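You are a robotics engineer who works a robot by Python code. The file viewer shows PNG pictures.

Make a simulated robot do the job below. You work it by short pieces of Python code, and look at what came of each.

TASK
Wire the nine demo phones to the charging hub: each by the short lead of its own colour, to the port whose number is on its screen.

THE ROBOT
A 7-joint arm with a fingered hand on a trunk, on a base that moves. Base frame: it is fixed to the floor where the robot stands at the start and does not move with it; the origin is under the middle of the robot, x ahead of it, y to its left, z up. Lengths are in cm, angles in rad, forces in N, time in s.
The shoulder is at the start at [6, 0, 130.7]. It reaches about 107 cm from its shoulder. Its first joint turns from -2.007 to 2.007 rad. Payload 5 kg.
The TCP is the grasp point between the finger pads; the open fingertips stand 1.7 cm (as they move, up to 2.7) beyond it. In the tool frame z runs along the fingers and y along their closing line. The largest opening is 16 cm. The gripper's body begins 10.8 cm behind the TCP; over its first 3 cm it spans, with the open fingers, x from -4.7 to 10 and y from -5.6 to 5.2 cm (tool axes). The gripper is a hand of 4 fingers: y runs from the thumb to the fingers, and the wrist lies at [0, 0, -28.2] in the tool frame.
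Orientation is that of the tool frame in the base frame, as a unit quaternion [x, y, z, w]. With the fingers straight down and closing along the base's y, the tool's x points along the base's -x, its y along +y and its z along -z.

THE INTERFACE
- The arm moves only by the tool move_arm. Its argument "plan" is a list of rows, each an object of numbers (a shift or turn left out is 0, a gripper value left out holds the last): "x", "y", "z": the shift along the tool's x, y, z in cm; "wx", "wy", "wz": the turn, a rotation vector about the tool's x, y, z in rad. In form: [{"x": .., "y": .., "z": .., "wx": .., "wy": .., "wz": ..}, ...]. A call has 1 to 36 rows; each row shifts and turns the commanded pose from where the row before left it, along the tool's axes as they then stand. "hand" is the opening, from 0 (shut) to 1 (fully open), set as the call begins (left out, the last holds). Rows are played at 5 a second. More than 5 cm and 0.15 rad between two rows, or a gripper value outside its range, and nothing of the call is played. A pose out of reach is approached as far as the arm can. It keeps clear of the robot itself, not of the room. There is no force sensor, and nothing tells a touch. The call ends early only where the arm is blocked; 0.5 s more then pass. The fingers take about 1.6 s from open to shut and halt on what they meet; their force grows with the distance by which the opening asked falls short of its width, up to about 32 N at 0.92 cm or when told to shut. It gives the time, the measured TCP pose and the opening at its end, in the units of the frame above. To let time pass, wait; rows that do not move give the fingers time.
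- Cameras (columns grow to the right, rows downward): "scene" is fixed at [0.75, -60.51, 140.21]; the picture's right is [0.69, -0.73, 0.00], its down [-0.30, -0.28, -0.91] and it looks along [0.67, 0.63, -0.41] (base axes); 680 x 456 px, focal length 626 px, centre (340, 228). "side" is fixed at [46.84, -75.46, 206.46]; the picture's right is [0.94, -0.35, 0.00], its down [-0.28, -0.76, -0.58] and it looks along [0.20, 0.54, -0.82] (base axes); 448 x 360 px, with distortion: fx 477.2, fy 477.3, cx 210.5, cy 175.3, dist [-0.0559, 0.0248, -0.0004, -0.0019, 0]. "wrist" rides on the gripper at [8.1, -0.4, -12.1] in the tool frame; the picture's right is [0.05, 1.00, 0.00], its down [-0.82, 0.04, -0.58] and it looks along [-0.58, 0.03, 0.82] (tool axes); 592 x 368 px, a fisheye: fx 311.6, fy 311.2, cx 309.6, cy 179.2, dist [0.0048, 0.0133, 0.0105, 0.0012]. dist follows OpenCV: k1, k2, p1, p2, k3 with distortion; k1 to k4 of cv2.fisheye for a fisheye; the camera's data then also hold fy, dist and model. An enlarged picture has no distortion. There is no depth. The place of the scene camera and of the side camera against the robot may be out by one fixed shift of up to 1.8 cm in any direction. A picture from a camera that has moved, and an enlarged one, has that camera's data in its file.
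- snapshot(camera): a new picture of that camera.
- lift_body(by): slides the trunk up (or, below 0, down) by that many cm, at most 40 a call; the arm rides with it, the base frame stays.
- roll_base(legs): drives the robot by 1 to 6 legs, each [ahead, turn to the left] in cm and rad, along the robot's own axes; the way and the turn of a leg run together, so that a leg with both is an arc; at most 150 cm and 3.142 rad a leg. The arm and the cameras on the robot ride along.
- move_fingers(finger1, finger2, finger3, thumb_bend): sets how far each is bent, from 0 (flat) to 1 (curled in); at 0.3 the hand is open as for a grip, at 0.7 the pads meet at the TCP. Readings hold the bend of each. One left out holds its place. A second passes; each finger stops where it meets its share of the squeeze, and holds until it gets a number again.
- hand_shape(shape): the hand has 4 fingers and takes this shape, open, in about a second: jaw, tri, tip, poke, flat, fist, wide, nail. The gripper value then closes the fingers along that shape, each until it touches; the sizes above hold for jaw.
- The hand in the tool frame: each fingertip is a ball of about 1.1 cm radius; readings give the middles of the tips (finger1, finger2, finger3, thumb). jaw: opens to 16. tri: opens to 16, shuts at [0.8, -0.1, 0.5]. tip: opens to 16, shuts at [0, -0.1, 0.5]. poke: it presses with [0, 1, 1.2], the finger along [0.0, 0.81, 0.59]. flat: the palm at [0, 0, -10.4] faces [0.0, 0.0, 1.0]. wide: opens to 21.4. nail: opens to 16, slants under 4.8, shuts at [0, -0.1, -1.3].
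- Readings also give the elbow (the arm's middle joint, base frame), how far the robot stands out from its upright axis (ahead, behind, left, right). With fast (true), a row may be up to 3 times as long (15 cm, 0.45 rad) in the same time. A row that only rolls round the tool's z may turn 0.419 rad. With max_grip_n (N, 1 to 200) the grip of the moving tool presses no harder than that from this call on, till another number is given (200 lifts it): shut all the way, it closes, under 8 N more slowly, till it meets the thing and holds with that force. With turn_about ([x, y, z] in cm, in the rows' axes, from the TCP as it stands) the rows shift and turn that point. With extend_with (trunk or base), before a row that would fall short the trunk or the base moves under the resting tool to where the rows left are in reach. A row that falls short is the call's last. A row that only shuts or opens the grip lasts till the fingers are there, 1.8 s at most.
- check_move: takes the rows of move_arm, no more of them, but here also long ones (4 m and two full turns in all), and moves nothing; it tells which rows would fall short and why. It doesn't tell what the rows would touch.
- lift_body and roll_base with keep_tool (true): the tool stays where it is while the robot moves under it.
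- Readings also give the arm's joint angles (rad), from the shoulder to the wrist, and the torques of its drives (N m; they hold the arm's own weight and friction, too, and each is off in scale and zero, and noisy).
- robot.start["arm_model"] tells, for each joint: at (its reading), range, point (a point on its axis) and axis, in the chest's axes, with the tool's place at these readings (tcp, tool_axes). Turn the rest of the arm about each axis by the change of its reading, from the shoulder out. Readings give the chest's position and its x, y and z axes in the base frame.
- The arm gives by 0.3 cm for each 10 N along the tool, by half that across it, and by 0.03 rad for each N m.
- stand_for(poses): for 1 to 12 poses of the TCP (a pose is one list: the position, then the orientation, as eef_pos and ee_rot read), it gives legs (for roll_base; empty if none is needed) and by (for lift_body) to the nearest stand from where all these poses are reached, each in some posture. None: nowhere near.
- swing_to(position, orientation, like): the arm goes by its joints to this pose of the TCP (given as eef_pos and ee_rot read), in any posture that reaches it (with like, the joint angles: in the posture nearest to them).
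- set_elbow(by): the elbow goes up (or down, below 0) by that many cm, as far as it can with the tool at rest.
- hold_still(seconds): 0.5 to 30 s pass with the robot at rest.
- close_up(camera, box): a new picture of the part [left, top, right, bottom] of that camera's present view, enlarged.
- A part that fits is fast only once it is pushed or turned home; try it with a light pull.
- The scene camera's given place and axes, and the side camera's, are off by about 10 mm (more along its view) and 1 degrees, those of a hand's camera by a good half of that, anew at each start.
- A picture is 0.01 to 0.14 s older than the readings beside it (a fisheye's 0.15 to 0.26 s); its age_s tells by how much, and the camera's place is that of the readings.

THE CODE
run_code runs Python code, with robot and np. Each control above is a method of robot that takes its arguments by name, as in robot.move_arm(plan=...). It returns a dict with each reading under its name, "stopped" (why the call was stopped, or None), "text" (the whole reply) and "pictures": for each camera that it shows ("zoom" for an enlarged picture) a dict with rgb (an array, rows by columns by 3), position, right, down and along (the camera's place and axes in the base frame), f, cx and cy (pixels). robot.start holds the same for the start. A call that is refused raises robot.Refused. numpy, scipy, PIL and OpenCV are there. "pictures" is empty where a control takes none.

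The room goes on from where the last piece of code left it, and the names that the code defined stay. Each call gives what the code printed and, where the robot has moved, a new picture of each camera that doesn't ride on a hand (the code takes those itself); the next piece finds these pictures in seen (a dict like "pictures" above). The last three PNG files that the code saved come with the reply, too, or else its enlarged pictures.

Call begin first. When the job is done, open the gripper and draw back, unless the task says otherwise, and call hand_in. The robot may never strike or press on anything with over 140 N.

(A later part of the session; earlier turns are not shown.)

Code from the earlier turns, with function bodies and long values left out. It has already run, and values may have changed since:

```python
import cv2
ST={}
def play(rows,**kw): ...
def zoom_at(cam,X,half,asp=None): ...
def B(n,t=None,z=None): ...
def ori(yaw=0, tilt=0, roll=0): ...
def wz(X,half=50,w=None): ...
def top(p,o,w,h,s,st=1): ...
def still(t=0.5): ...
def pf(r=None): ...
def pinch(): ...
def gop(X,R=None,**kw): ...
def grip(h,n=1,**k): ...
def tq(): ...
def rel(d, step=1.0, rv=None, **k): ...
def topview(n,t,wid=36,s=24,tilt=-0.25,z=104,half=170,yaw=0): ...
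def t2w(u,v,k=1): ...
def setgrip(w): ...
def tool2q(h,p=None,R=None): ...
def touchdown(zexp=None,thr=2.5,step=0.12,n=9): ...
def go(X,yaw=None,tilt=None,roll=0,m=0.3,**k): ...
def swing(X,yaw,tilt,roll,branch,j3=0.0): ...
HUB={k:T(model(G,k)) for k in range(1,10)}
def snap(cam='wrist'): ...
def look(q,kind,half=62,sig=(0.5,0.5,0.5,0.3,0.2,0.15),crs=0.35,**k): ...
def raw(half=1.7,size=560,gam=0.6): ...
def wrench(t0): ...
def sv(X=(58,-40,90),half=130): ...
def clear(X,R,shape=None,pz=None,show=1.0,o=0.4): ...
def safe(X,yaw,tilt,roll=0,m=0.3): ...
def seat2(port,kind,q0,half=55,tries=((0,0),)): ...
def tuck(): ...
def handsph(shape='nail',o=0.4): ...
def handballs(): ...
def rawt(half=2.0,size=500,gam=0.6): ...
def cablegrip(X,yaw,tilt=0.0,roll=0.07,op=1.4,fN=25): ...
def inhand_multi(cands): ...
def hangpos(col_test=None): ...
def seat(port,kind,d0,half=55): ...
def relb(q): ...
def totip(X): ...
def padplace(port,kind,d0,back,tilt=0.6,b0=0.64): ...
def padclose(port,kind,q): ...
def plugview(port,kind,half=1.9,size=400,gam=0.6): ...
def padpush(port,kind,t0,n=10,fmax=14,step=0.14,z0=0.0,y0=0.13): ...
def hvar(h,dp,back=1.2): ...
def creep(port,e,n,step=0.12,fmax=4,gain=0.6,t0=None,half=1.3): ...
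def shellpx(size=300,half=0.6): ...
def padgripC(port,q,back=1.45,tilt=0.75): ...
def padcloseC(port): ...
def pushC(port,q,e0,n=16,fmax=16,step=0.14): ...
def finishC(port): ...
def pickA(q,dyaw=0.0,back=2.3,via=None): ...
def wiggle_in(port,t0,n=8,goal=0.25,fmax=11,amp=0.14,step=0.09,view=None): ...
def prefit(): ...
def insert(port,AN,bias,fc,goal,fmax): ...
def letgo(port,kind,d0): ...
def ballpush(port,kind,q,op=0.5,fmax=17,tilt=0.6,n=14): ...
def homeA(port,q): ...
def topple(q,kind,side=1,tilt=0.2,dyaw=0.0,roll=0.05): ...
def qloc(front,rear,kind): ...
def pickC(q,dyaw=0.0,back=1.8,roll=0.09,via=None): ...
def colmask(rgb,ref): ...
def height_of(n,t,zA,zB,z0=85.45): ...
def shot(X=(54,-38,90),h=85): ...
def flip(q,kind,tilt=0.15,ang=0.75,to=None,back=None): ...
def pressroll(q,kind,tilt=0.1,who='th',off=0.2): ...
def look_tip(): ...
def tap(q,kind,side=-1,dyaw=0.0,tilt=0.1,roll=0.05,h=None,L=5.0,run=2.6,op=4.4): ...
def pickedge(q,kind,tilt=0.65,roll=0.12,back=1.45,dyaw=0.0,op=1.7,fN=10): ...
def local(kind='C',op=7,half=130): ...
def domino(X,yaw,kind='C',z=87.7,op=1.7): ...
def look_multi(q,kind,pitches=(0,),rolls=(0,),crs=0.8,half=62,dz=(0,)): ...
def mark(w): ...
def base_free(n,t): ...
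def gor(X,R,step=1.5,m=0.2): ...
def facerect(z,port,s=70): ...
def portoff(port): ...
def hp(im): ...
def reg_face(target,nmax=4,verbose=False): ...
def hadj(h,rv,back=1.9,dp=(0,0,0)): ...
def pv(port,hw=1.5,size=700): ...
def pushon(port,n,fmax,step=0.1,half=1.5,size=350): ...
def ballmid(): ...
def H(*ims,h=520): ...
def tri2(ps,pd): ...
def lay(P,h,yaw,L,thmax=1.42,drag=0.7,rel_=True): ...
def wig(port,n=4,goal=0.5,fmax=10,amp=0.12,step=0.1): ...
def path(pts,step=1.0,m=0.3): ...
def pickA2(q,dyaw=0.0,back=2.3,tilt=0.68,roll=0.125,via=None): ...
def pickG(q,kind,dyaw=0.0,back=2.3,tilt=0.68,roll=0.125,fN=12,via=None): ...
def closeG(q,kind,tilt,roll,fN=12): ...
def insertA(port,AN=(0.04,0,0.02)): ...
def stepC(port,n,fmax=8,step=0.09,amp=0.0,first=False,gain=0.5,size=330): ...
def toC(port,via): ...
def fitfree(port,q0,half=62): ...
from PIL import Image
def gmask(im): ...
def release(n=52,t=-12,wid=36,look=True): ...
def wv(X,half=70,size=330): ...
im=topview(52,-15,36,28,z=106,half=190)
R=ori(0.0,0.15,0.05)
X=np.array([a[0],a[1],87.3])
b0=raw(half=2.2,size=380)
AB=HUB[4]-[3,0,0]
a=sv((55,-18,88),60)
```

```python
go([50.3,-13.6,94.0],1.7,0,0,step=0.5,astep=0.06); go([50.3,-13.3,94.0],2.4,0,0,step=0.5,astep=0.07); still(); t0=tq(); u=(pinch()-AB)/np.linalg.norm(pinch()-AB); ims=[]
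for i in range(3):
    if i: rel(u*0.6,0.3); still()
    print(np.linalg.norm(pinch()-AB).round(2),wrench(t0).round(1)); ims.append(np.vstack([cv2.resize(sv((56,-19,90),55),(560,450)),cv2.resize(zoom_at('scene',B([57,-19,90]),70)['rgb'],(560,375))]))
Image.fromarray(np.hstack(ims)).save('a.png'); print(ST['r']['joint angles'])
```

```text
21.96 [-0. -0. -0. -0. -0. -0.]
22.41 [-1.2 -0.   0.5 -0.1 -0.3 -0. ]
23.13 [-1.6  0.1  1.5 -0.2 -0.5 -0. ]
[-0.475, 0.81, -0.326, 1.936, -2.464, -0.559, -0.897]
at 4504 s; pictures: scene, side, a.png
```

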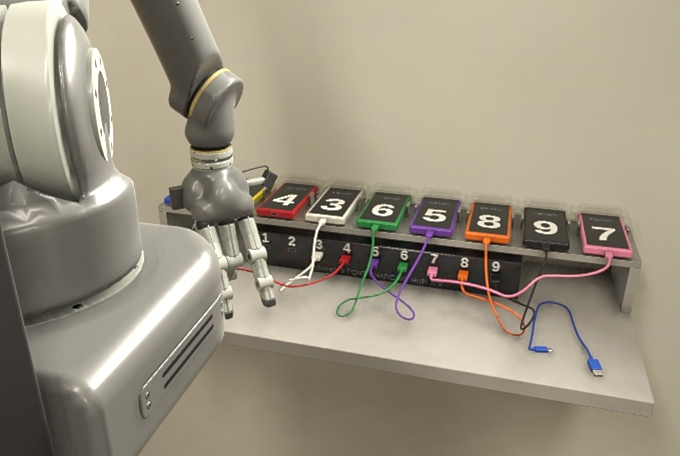

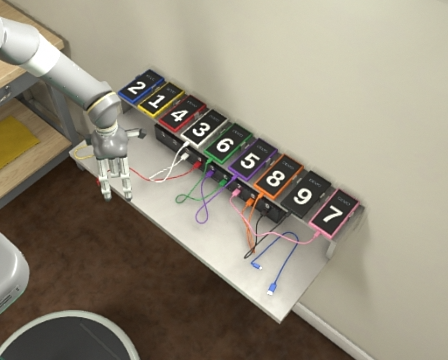

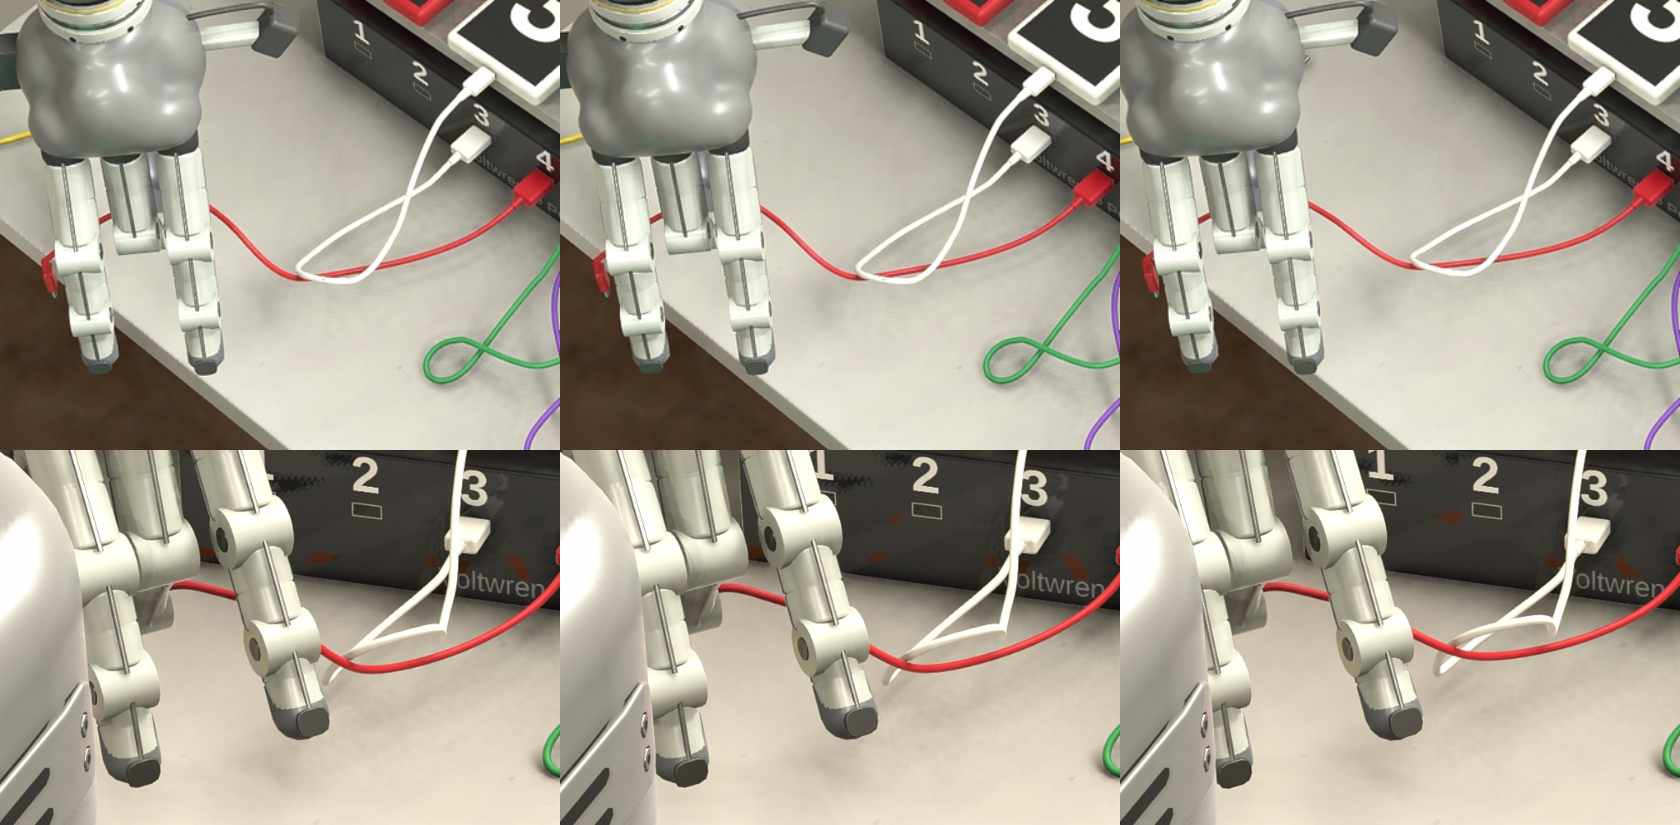

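```python
ims=[]
for i in range(2):
    rel(u*0.5,0.3); still(); print(np.linalg.norm(pinch()-AB).round(2),wrench(t0).round(1)); ims.append(np.vstack([cv2.resize(sv((56,-19,90),55),(560,450)),cv2.resize(zoom_at('scene',B([57,-19,90]),70)['rgb'],(560,375))]))
Image.fromarray(np.hstack(ims)).save('a.png')
```

```text
23.66 [-1.   0.1  1.7 -0.  -0.3  0.1]
24.17 [-1.1  0.   2.  -0.1 -0.3  0. ]
at 4507 s; pictures: scene, side, a.png
```

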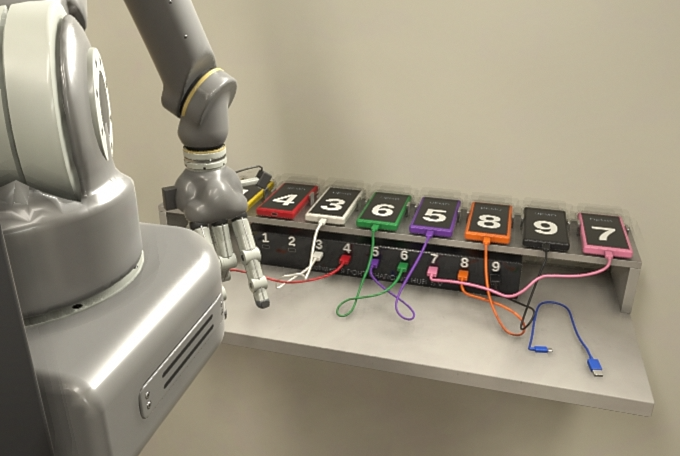

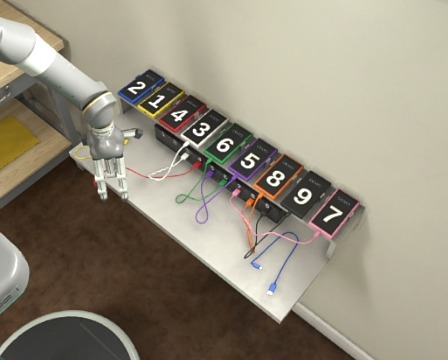

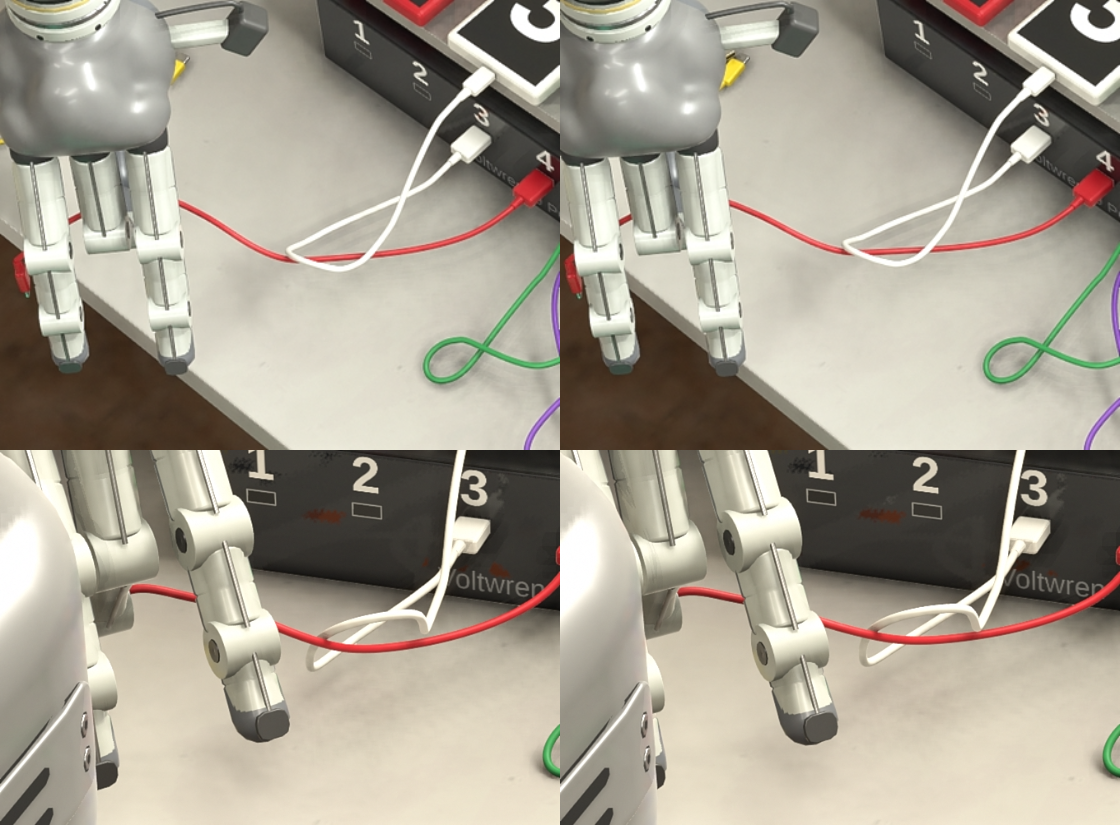

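```python
go([50.5,-14,95.5],2.0,0,0,step=0.5,astep=0.06); go([52.5,-15.0,95.5],1.2,0,0,step=0.5,astep=0.06); still(1.5)
Xp=pinch()+6.3*np.array([np.cos(1.2),np.sin(1.2),0])+[0,0,-6]
Image.fromarray(H(sv(Xp,25),sv((56,-16,90),55),wv(Xp,70,450),h=450)).save('a.png'); print(Xp)
```

```text
[54.735 -9.026 89.48 ]
at 4514 s; pictures: scene, side, a.png
```

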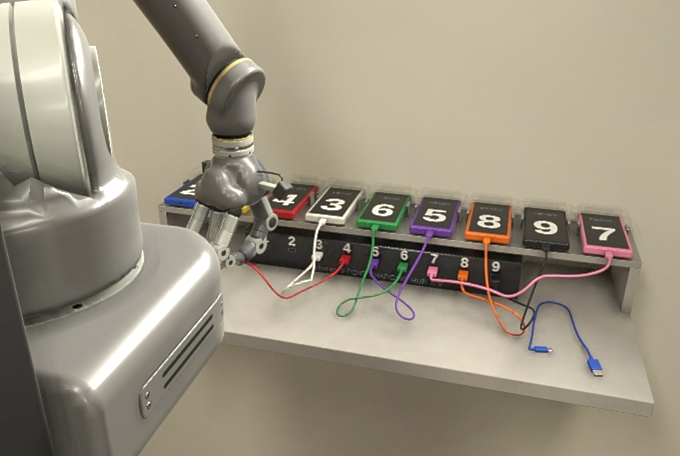

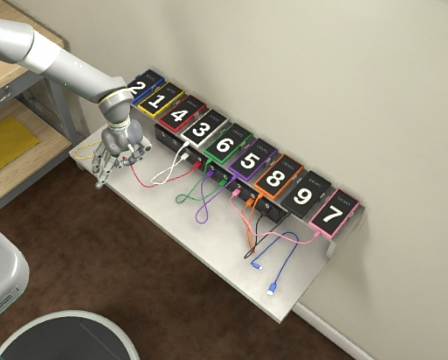

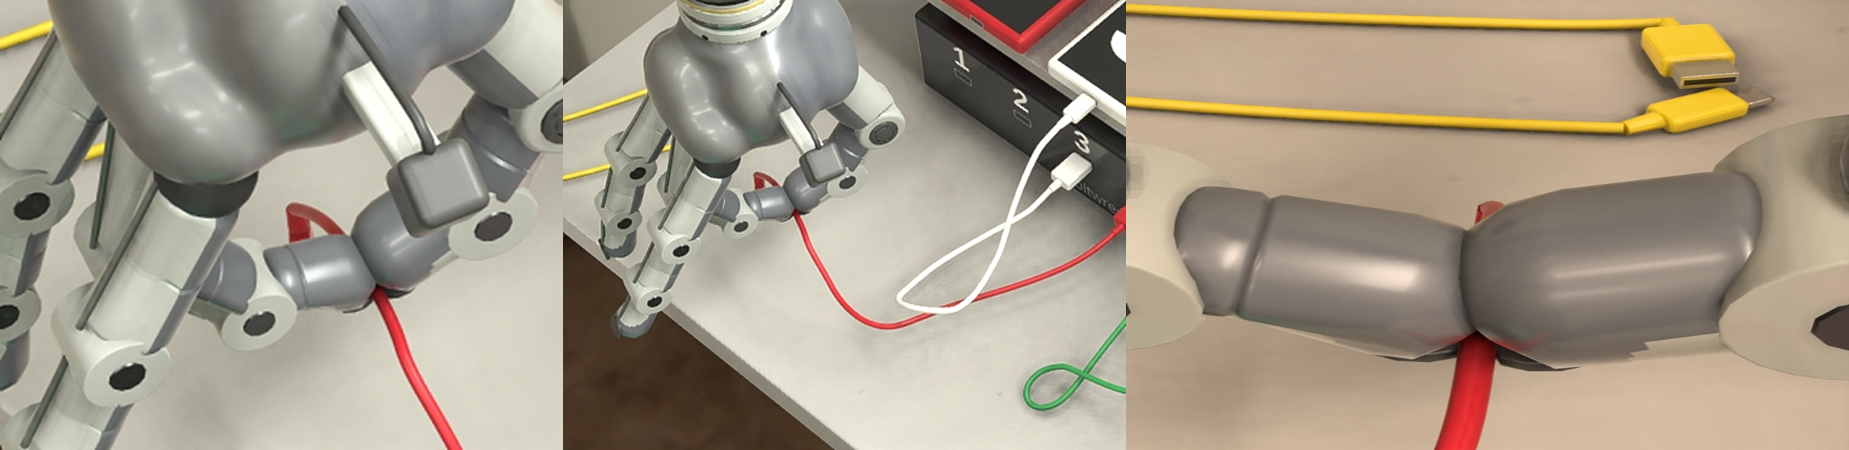

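```python
go([52.5,-15.0,95.5],1.2,0.5,0,step=0.5,astep=0.05); still(1.5)
Xp=pinch()+6.6*np.array([np.cos(1.2),np.sin(1.2),0])+[0,0,-3.5]
Image.fromarray(H(sv(Xp,25),wv(Xp,50,450),h=450)).save('a.png'); print(Xp,ST['r']['joint angles'])
```

```text
[54.853 -8.63  91.947] [-0.059, 0.798, -0.161, 2.021, -1.599, -0.681, -0.735]
at 4518 s; pictures: scene, side, a.png
```

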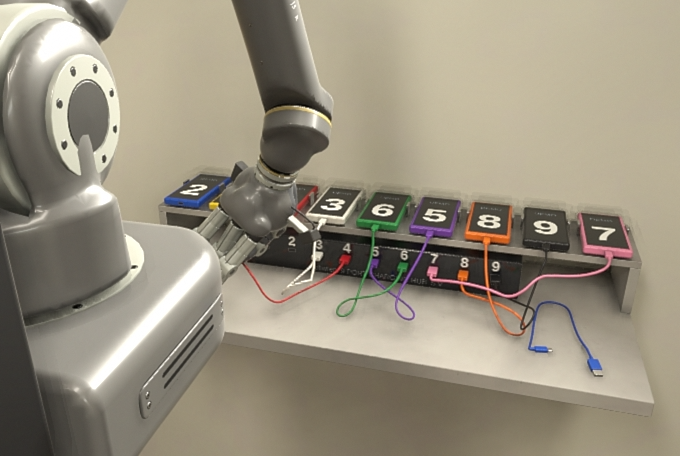

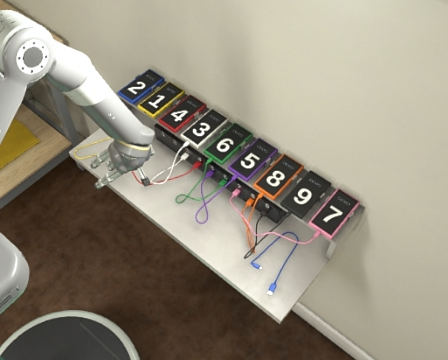

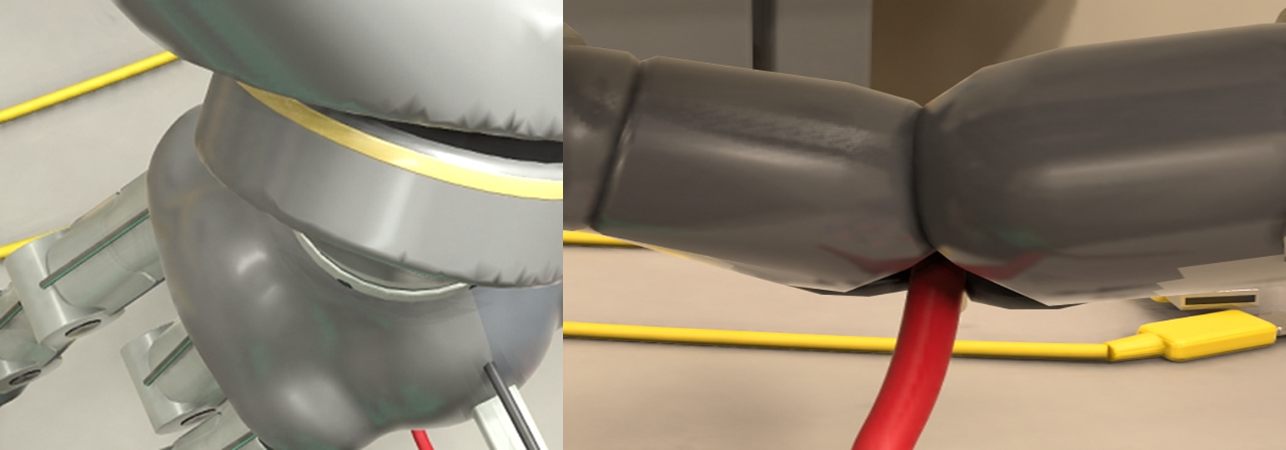

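```python
go([53.5,-14.0,95.5],1.1,0,0,step=0.5,astep=0.05); still(1.0); ims=[]
for z in (93.3,92.2,91.2):
    gop([53.5,-14.0,z],step=0.4); still(); ims.append(wv([56.3,-8.3,87.5],50,330))
Image.fromarray(H(*ims,sv([56.3,-8.3,87.5],25),h=330)).save('a.png')
```

```text
at 4526 s; pictures: scene, side
```

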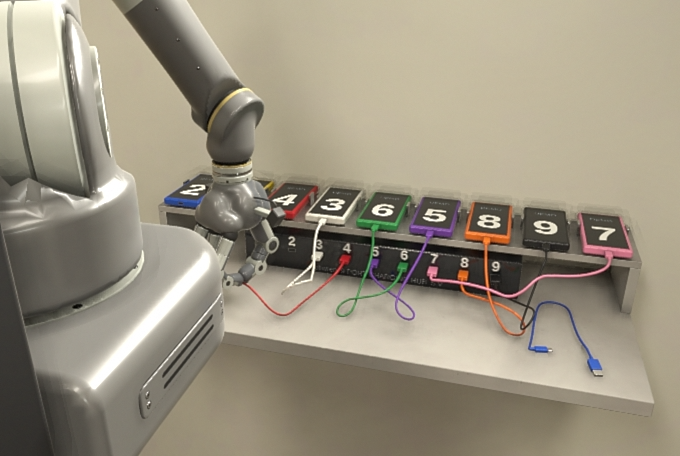

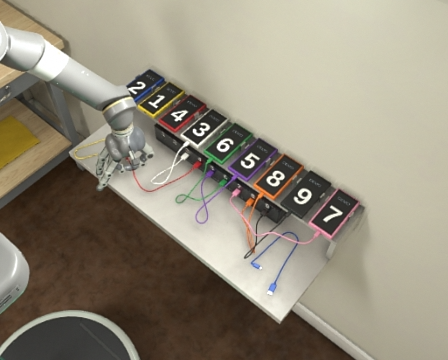

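```python
Image.fromarray(H(ims[1],wv([56.3,-8.3,87.5],40,400),sv([56.3,-8.3,87.5],25),h=400)).save('c.png')
```

```text
at 4526 s; pictures: c.png
```

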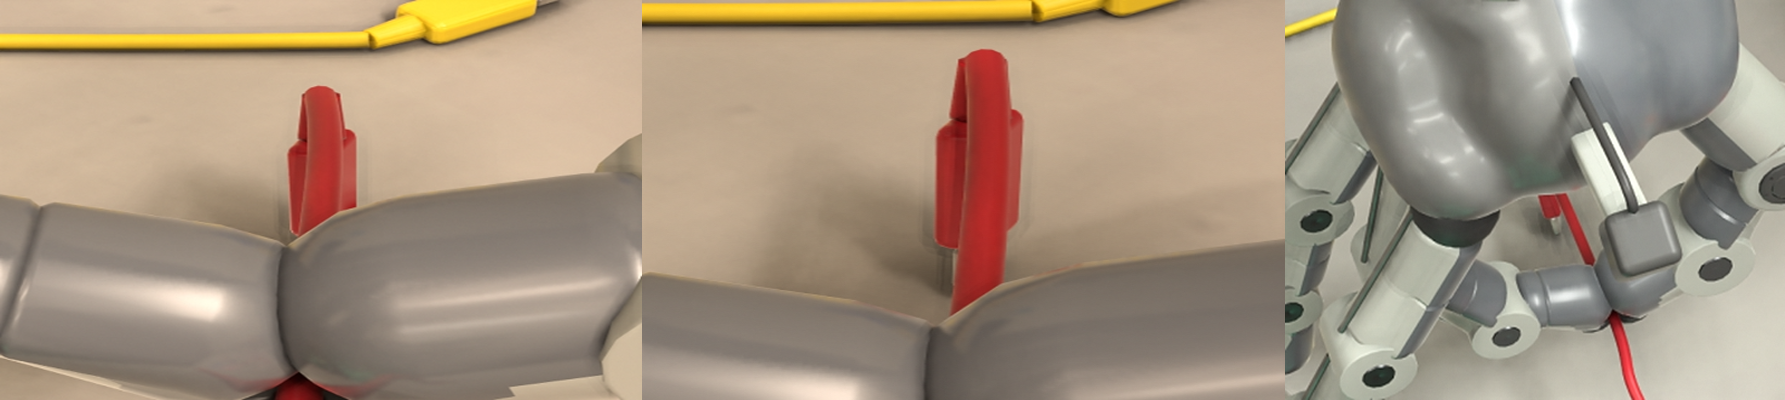

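```python
gop([53.5,-14.0,94.6],step=0.5); go([52.3,-12.0,94.6],1.55,0,0,step=0.4,astep=0.05); still(1.5); print(np.linalg.norm(pinch()-AB)); ims=[]
X0=np.array([52.3,-12.0,0]); hv=np.array([np.cos(2.15),np.sin(2.15),0])
for z,bk,b2 in ((93.0,0.2,0),(92.2,1.2,0.3),(91.6,2.4,0.7),(90.6,3.4,1.2)):
    gop(X0-hv*bk+[0,-b2,z],step=0.4); still(); ims.append(wv([53,-6.5,87],50,300))
Image.fromarray(np.vstack([np.hstack(ims[:2]),np.hstack(ims[2:])])).save('a.png'); print(pinch())
```

```text
21.939936797130578
[ 54.322 -16.177  90.593]
at 4540 s; pictures: scene, side, a.png
```

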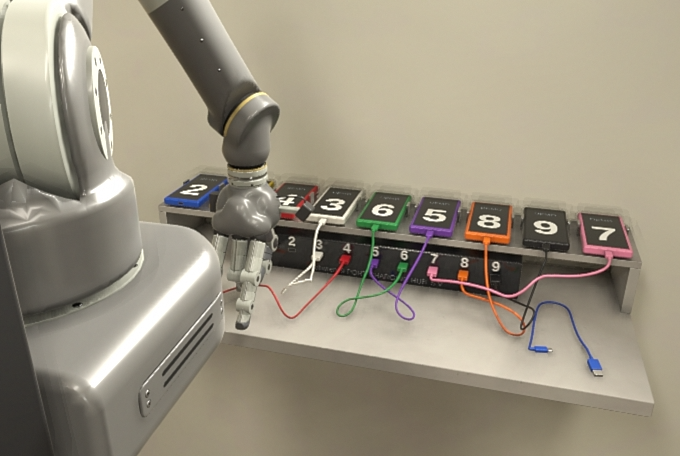

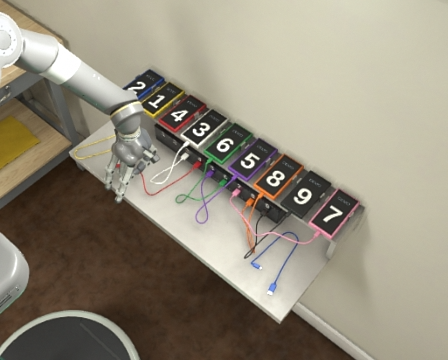

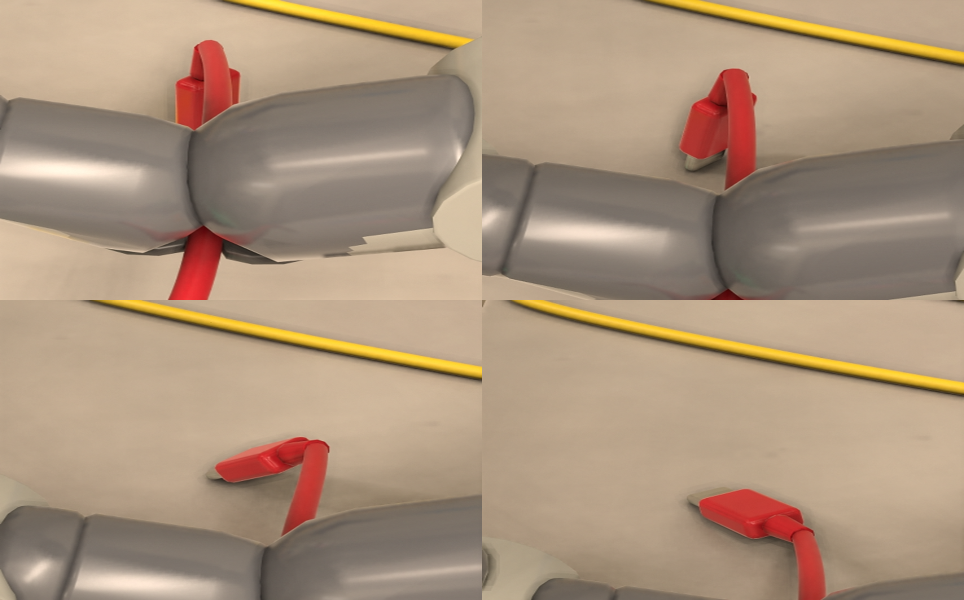

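```python
ims=[]
for X,y in (([53.3,-17.0,88.6],1.5),([52.0,-18.3,87.2],1.42),([51.0,-19.8,86.9],1.35)):
    go(X,y,-0.05,0,step=0.4,astep=0.04,m=0.05); still(); z=wz([53,-10,85.4],120); ims.append(top(z,[53,-11,85.4],14,14,30,2))
Image.fromarray(H(*ims,sv((54,-20,87),55),h=420)).save('a.png')
```

```text
at 4546 s; pictures: scene, side, a.png
```

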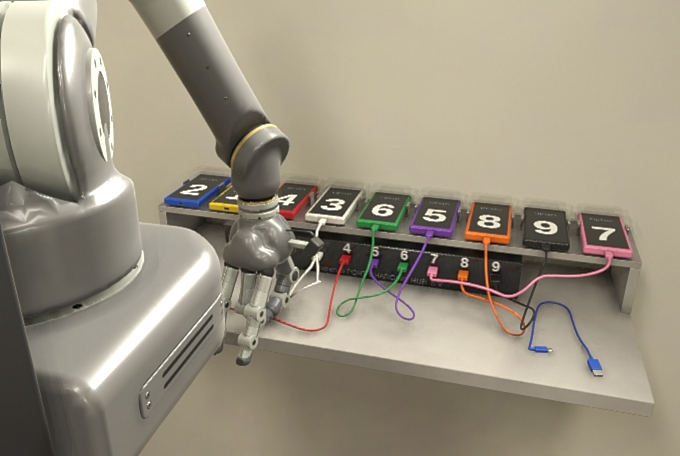

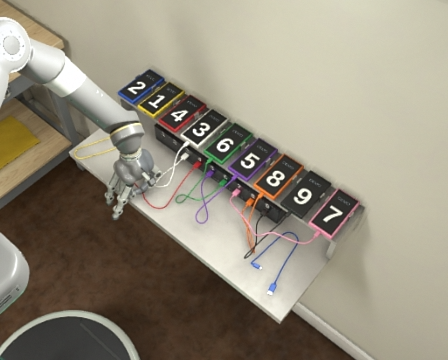

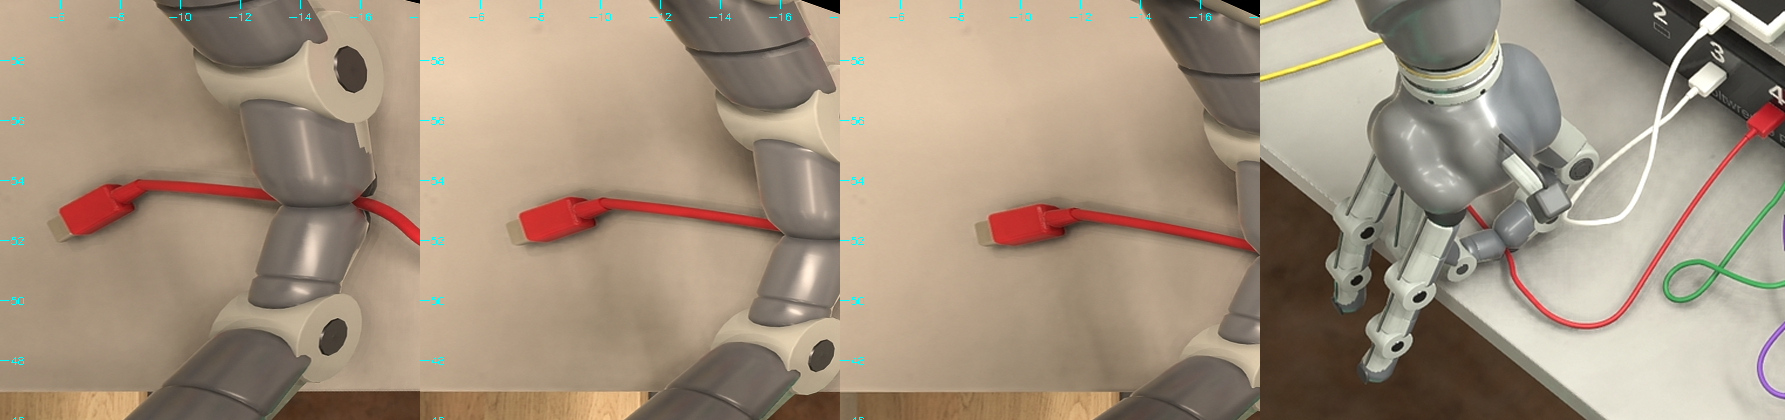

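```python
gop([51.0,-19.6,86.55],step=0.3); still(); play([{}]*2,max_grip_n=3); still(1.0); grip(0.8/16,max_grip_n=3); still(1.0); grip(1.5/16,max_grip_n=200); still(0.8); rel([0,0,1.6],0.6); go([47,-18,90],1.35,0,0,step=1); go([48,-16,102],0.8,0,0,step=3)
go([52,-15,104],0,0,0,step=3); setgrip(14); im=topview(52,-15,36,28,z=106,half=190); ST['yaw']=0
Image.fromarray(im).save('a.png'); print(ST['r']['joint angles'])
```

```text
[-0.689, 0.878, -0.796, 1.663, -2.093, -1.381, 1.639]
at 4561 s; pictures: scene, side, a.png
```

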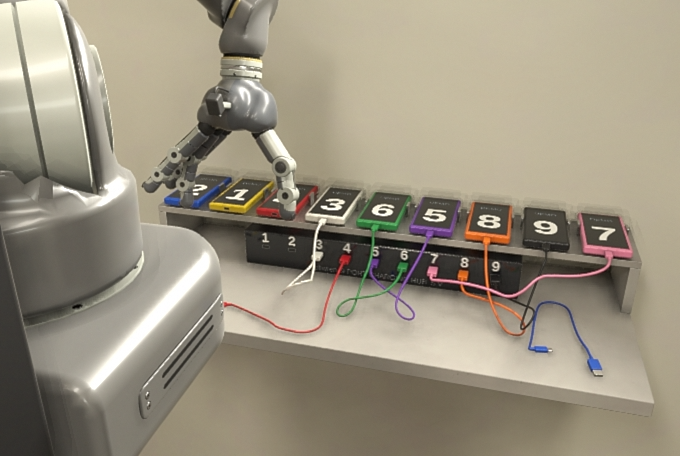

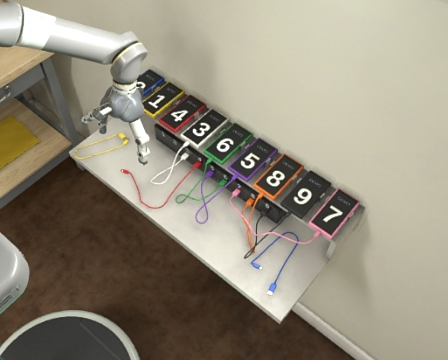

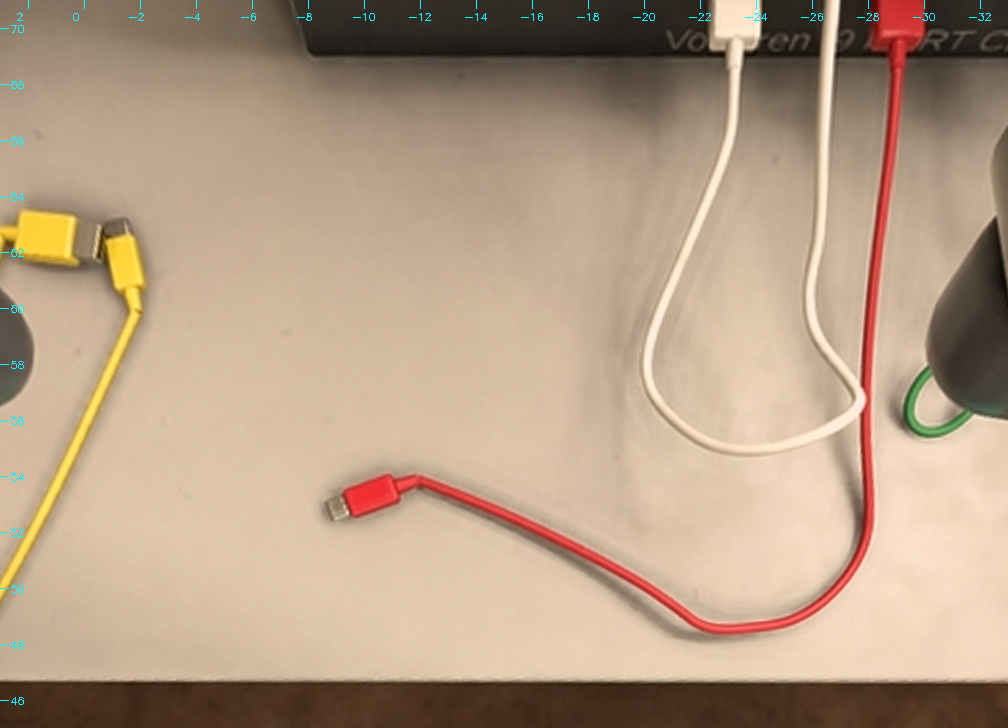

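```python
setgrip(2.2); go([50,-45,107],0,0,0,step=4); go([50,-62,106],1.6,0,0,step=3); print(ST['r']['joint angles']); go([51,-68,102],3.28,0,0,step=3); print(ST['r']['joint angles'])
q=np.array([51.35,-69.0,85.475,3.30,-0.03,0]); 
q,ims=pickG(q,'A',0.0,1.3,0.0,0.03,via=[51.5,-68.5,99])
Image.fromarray(H(*ims,zoom_at('scene',B([56,-66,88]),60)['rgb'],h=420)).save('a.png'); print(ST['r']['joint angles'])
```

```text
[0.25, 0.869, -0.644, 1.529, -2.244, -1.107, -0.782]
[0.536, 0.965, -0.356, 1.306, -2.478, -1.089, -2.358]
plug [ 51.47 -69.    85.31   3.36  -0.11  -0.  ] fit 101/107 balls [-1.77  2.25  3.79] [-2.03 -2.24  3.7 ]
[]
plug [ 51.39 -68.96  85.28   3.36  -0.11  -0.  ] fit 109/121 balls [-1.81  2.38  1.72] [-1.76 -2.12  1.91]
plug [ 51.21 -69.07  85.34   3.36  -0.11   0.  ] fit 109/123 balls [-1.61  2.2   1.72] [-1.55 -2.29  1.94]
touch [ 52.483 -68.507  86.217] [-0.024  0.611  2.68 ]
plug [ 51.28 -69.07  85.21   3.36  -0.11   0.01] fit 113/127 balls [-1.41  2.16  0.64] [-1.35 -2.34  0.89]
err [ 0.02 -0.04  0.  ]
[0.532, 1.285, -0.37, 1.145, -2.405, -0.902, -2.532]
at 4591 s; pictures: scene, side, a.png
```

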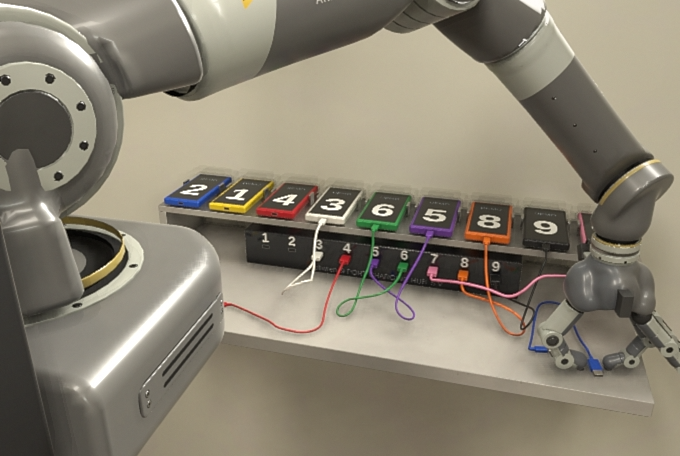

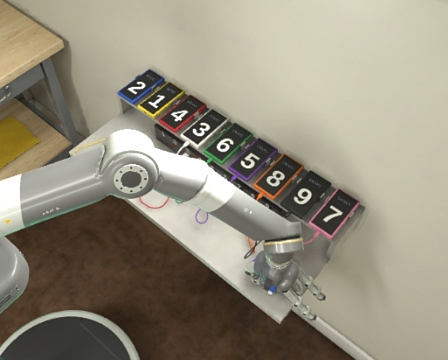

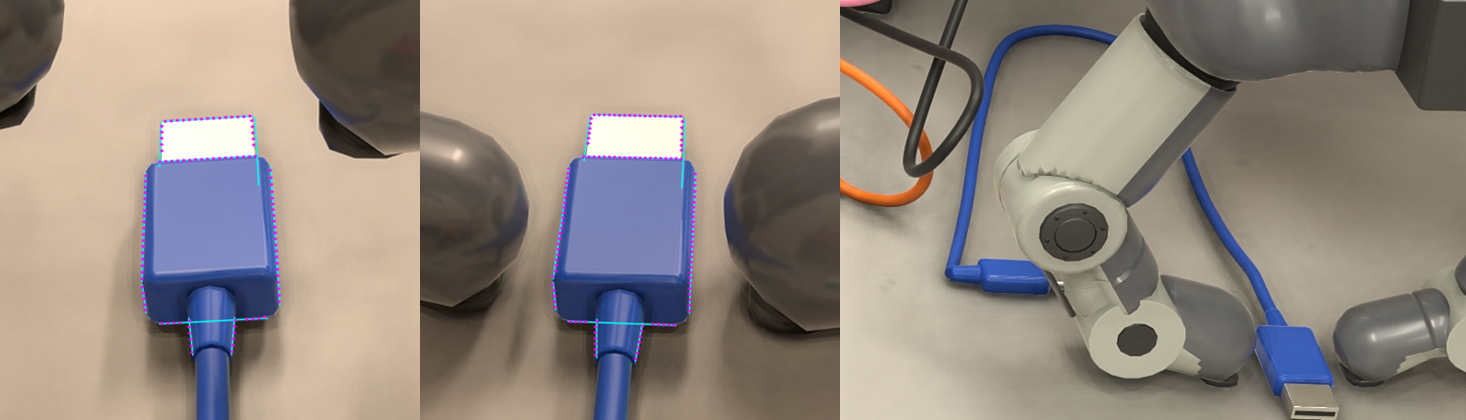

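```python
rel([0,0,0.3]); still(); im=closeG(q,'A',0.0,0.03,fN=14); play([{}],max_grip_n=25); still()
Image.fromarray(H(im,zoom_at('scene',B([56,-66,88]),60)['rgb'],h=450)).save('a.png')
```

```text
nail 0.62 [0.26, 0.73, 0.26, 0.58] [[3.02, 9.56, 0.43], [-0.11, 1.28, -1.2], [-2.91, 9.63, 0.43], [0.04, -1.82, -1.44]]
in hand: tilt -0.002 yaw -0.005 roll -0.060 pos [-1.287 -0.248 -0.008] fit 87 85 0.0029 balls [-1.18  1.45  1.28] [-1.32 -1.66  1.34]
at 4597 s; pictures: scene, side, a.png
```

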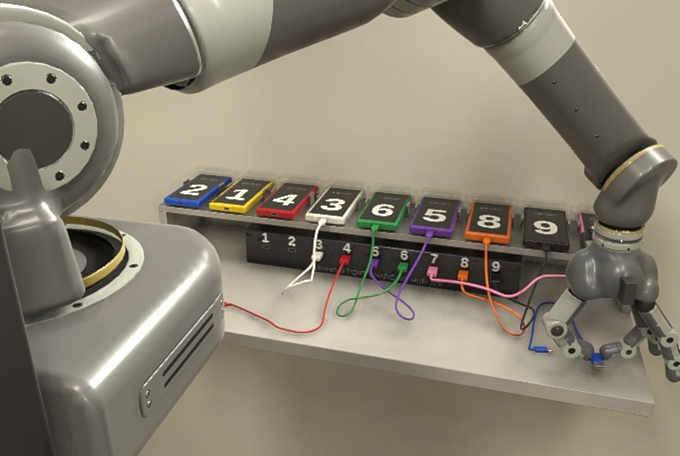

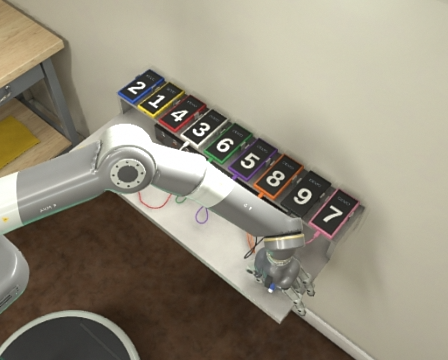

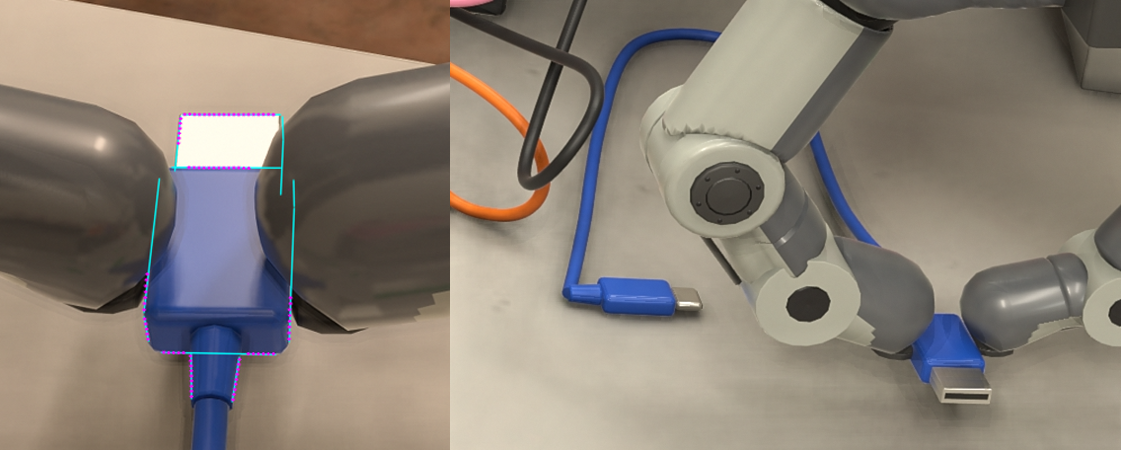

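```python
go([47,-70,91],3.3,0,0.03,step=1.0,astep=0.05); go([45.5,-70,98],3.2,0,0.03,step=1.0,astep=0.05); still(); a=zoom_at('scene',B([54,-66,92]),85)['rgb']
go([46.5,-69,108],3.1,0,0.03,step=1.2,astep=0.05); still(); b=zoom_at('scene',B([54,-66,95]),100)['rgb']
Image.fromarray(H(a,b,h=456)).save('a.png'); print(ST['r']['joint angles'])
```

```text
[0.469, 0.836, -0.506, 1.445, -2.41, -1.119, -2.274]
at 4604 s; pictures: scene, side, a.png
```

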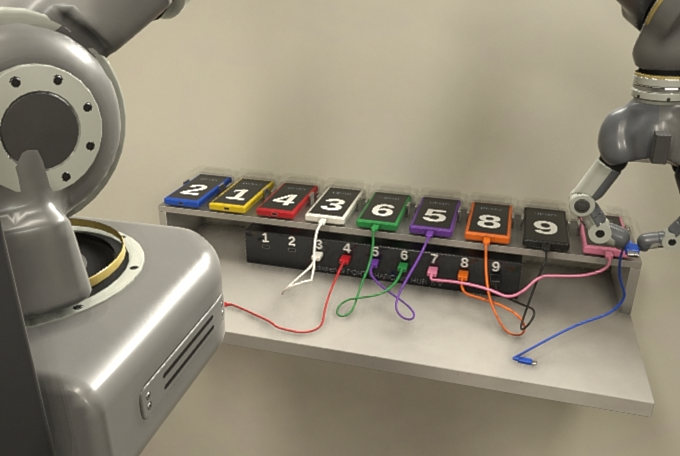

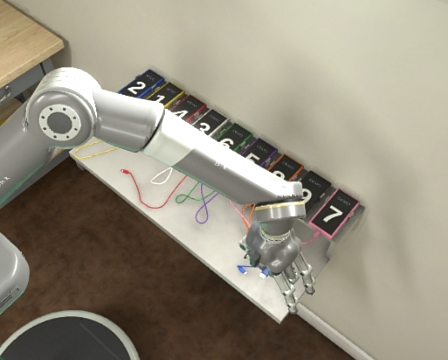

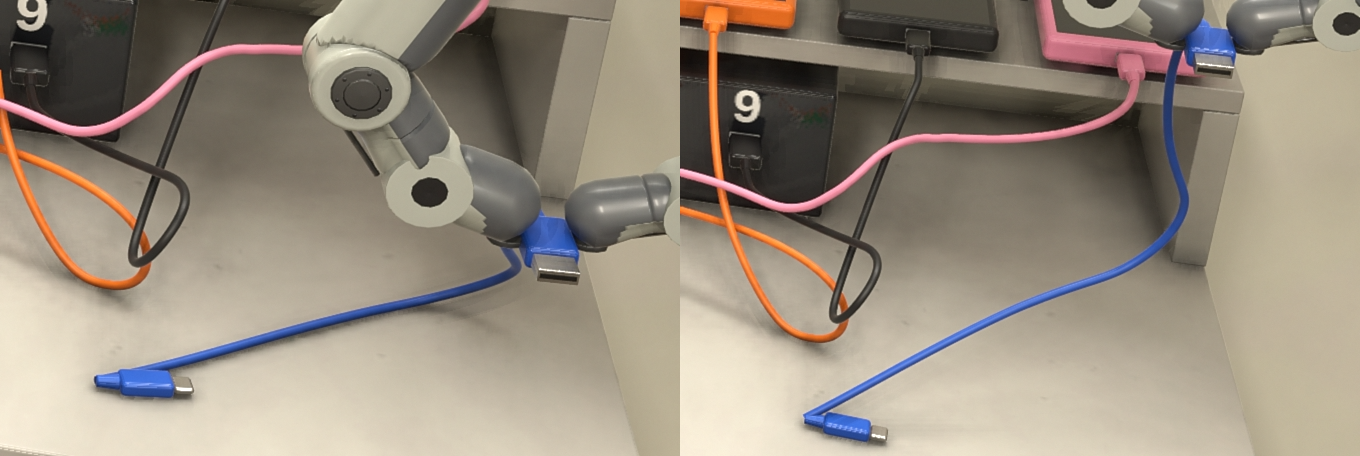

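```python
go([47.5,-68,117],2.9,0,0.03,step=1.2,astep=0.05); go([48,-66,124],2.6,0,0.03,step=1.2,astep=0.05); go([50,-64,124],1.6,0,0.03,step=1.0,astep=0.06); still(2.0); print(ST['r']['joint angles'])
Image.fromarray(H(zoom_at('scene',B([50,-66,102]),220)['rgb'],sv((50,-66,100),90),h=500)).save('a.png')
```

```text
[0.25, 0.724, -0.763, 1.293, -2.203, -1.583, -0.532]
at 4614 s; pictures: scene, side, a.png
```

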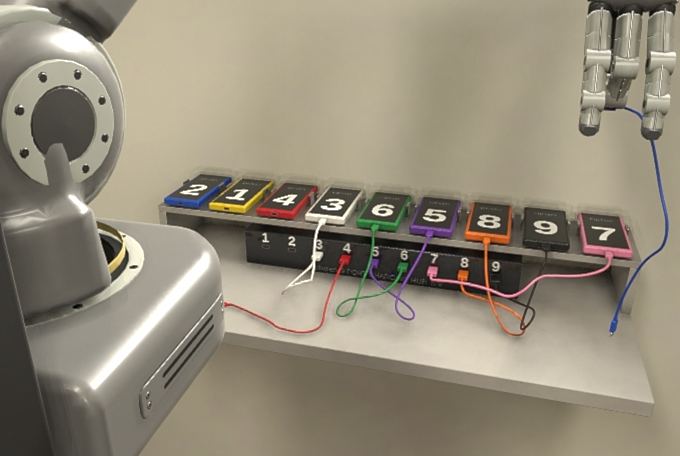

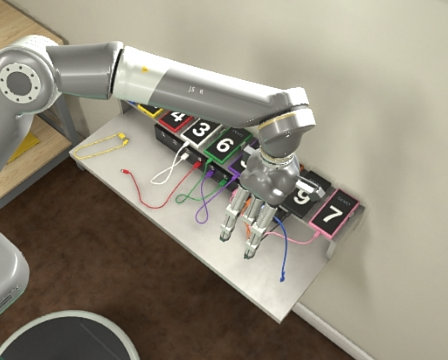

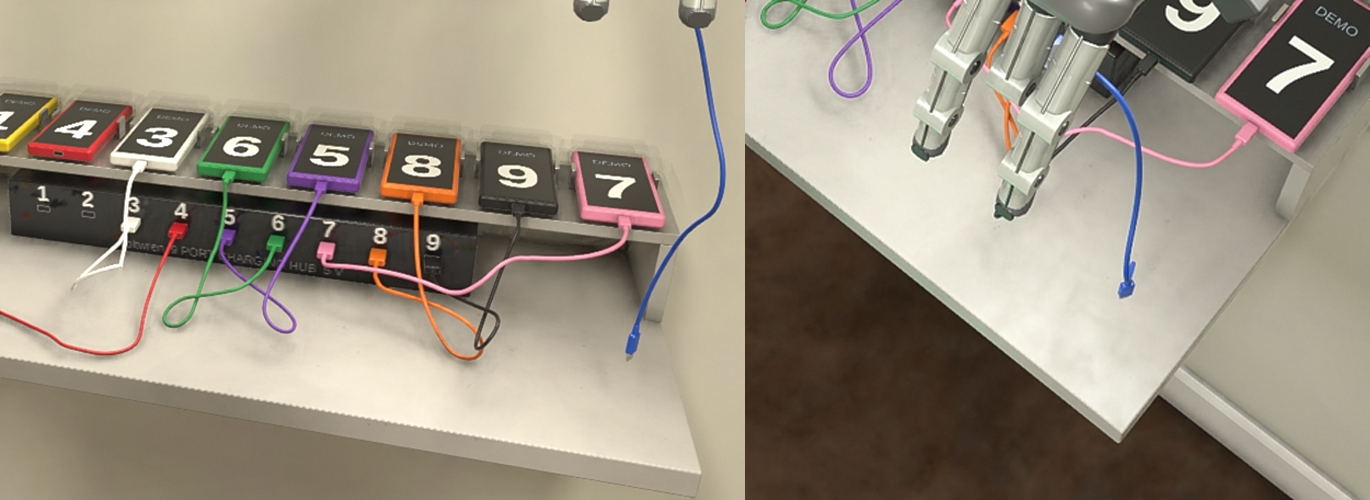

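```python
go([50.8,-66,117],1.57,0,0.03,step=1.0); still(1.0); ims=[]
go([50.8,-57,113],1.57,0,0.03,step=1.0); go([50.6,-47,105],1.57,0,0.03,step=1.0); still(); ims.append(zoom_at('scene',B([52,-57,95]),140)['rgb'])
go([50.4,-40,96],1.57,0,0.03,step=1.0); go([50.3,-35.5,89.5],1.57,0,0.03,step=1.0); still(); ims.append(zoom_at('scene',B([52,-55,90]),140)['rgb'])
Image.fromarray(H(*ims,h=456)).save('a.png'); Image.fromarray(sv((52,-52,86),90)).save('b.png')
```

```text
at 4629 s; pictures: scene, side, a.png, b.png
```

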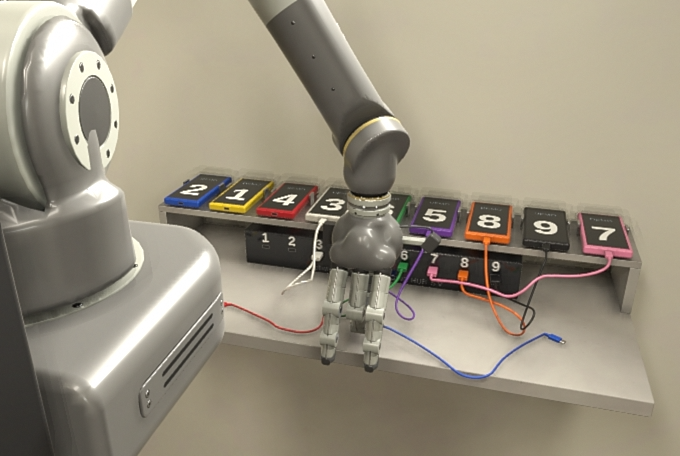

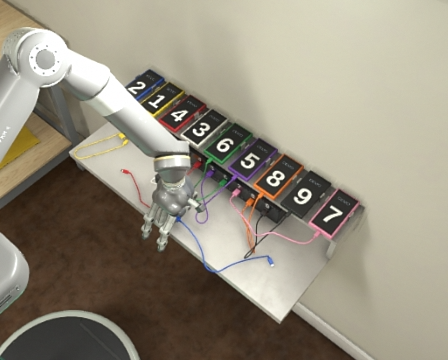

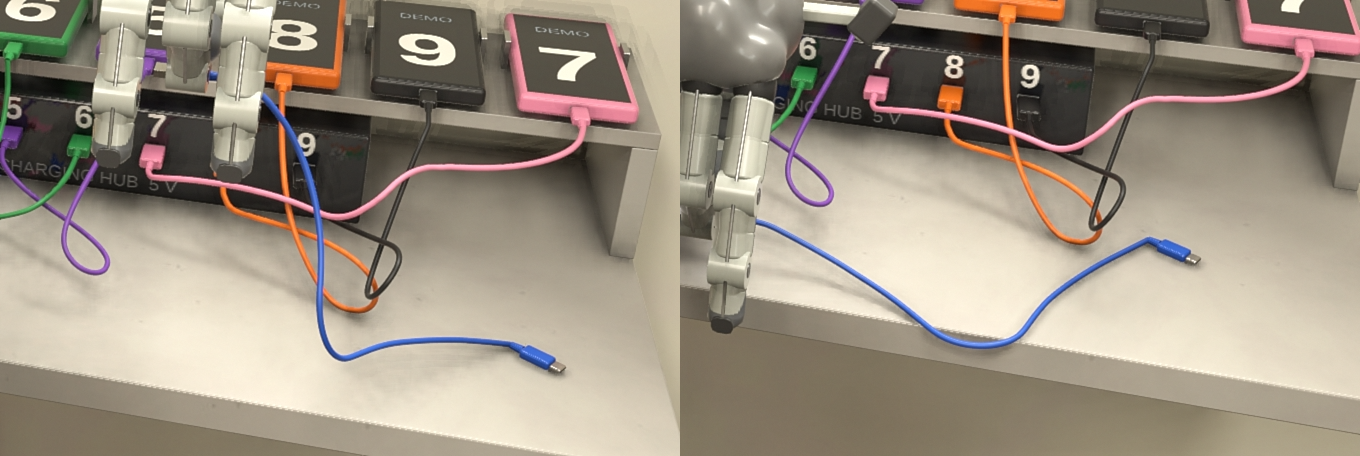

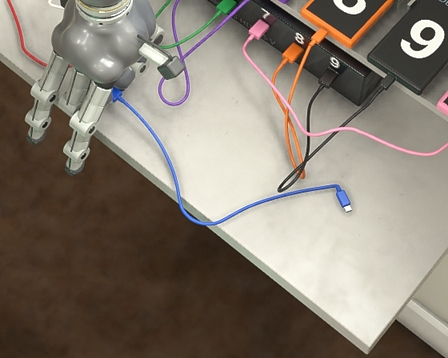

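```python
qb=tool2q(ST['hand']); print(qb); go([51.2,-35.5,87.4],1.6,0,0.06,step=0.6); still(); qb=tool2q(ST['hand']); print(qb); touchdown(thr=2.5,n=12)
play([{}]*2,max_grip_n=3); still(1.0); grip(2.3/16,max_grip_n=200); still(1.0); rel([0,0,1.5],0.6); still(); qb=tool2q(ST['hand']); qb[2]=85.475
q,o=look(qb,'A',sig=(1,1,0.06,0.3,0.08,0.04),crs=0.6)
Image.fromarray(H(o['im'],sv((52,-48,86),80),h=450)).save('a.png')
```

```text
[ 50.514 -34.197  88.07    1.565   0.002  -0.027]
[ 51.288 -34.309  86.221   1.593   0.     -0.001]
touch [ 51.293 -35.64   86.782] [-0.175  0.041  3.564]
plug [ 51.45 -34.42  85.32   1.48  -0.1   -0.  ] fit 122/122 balls [-1.82  2.45  2.64] [-1.31 -2.25  2.66]
at 4643 s; pictures: scene, side, a.png
```

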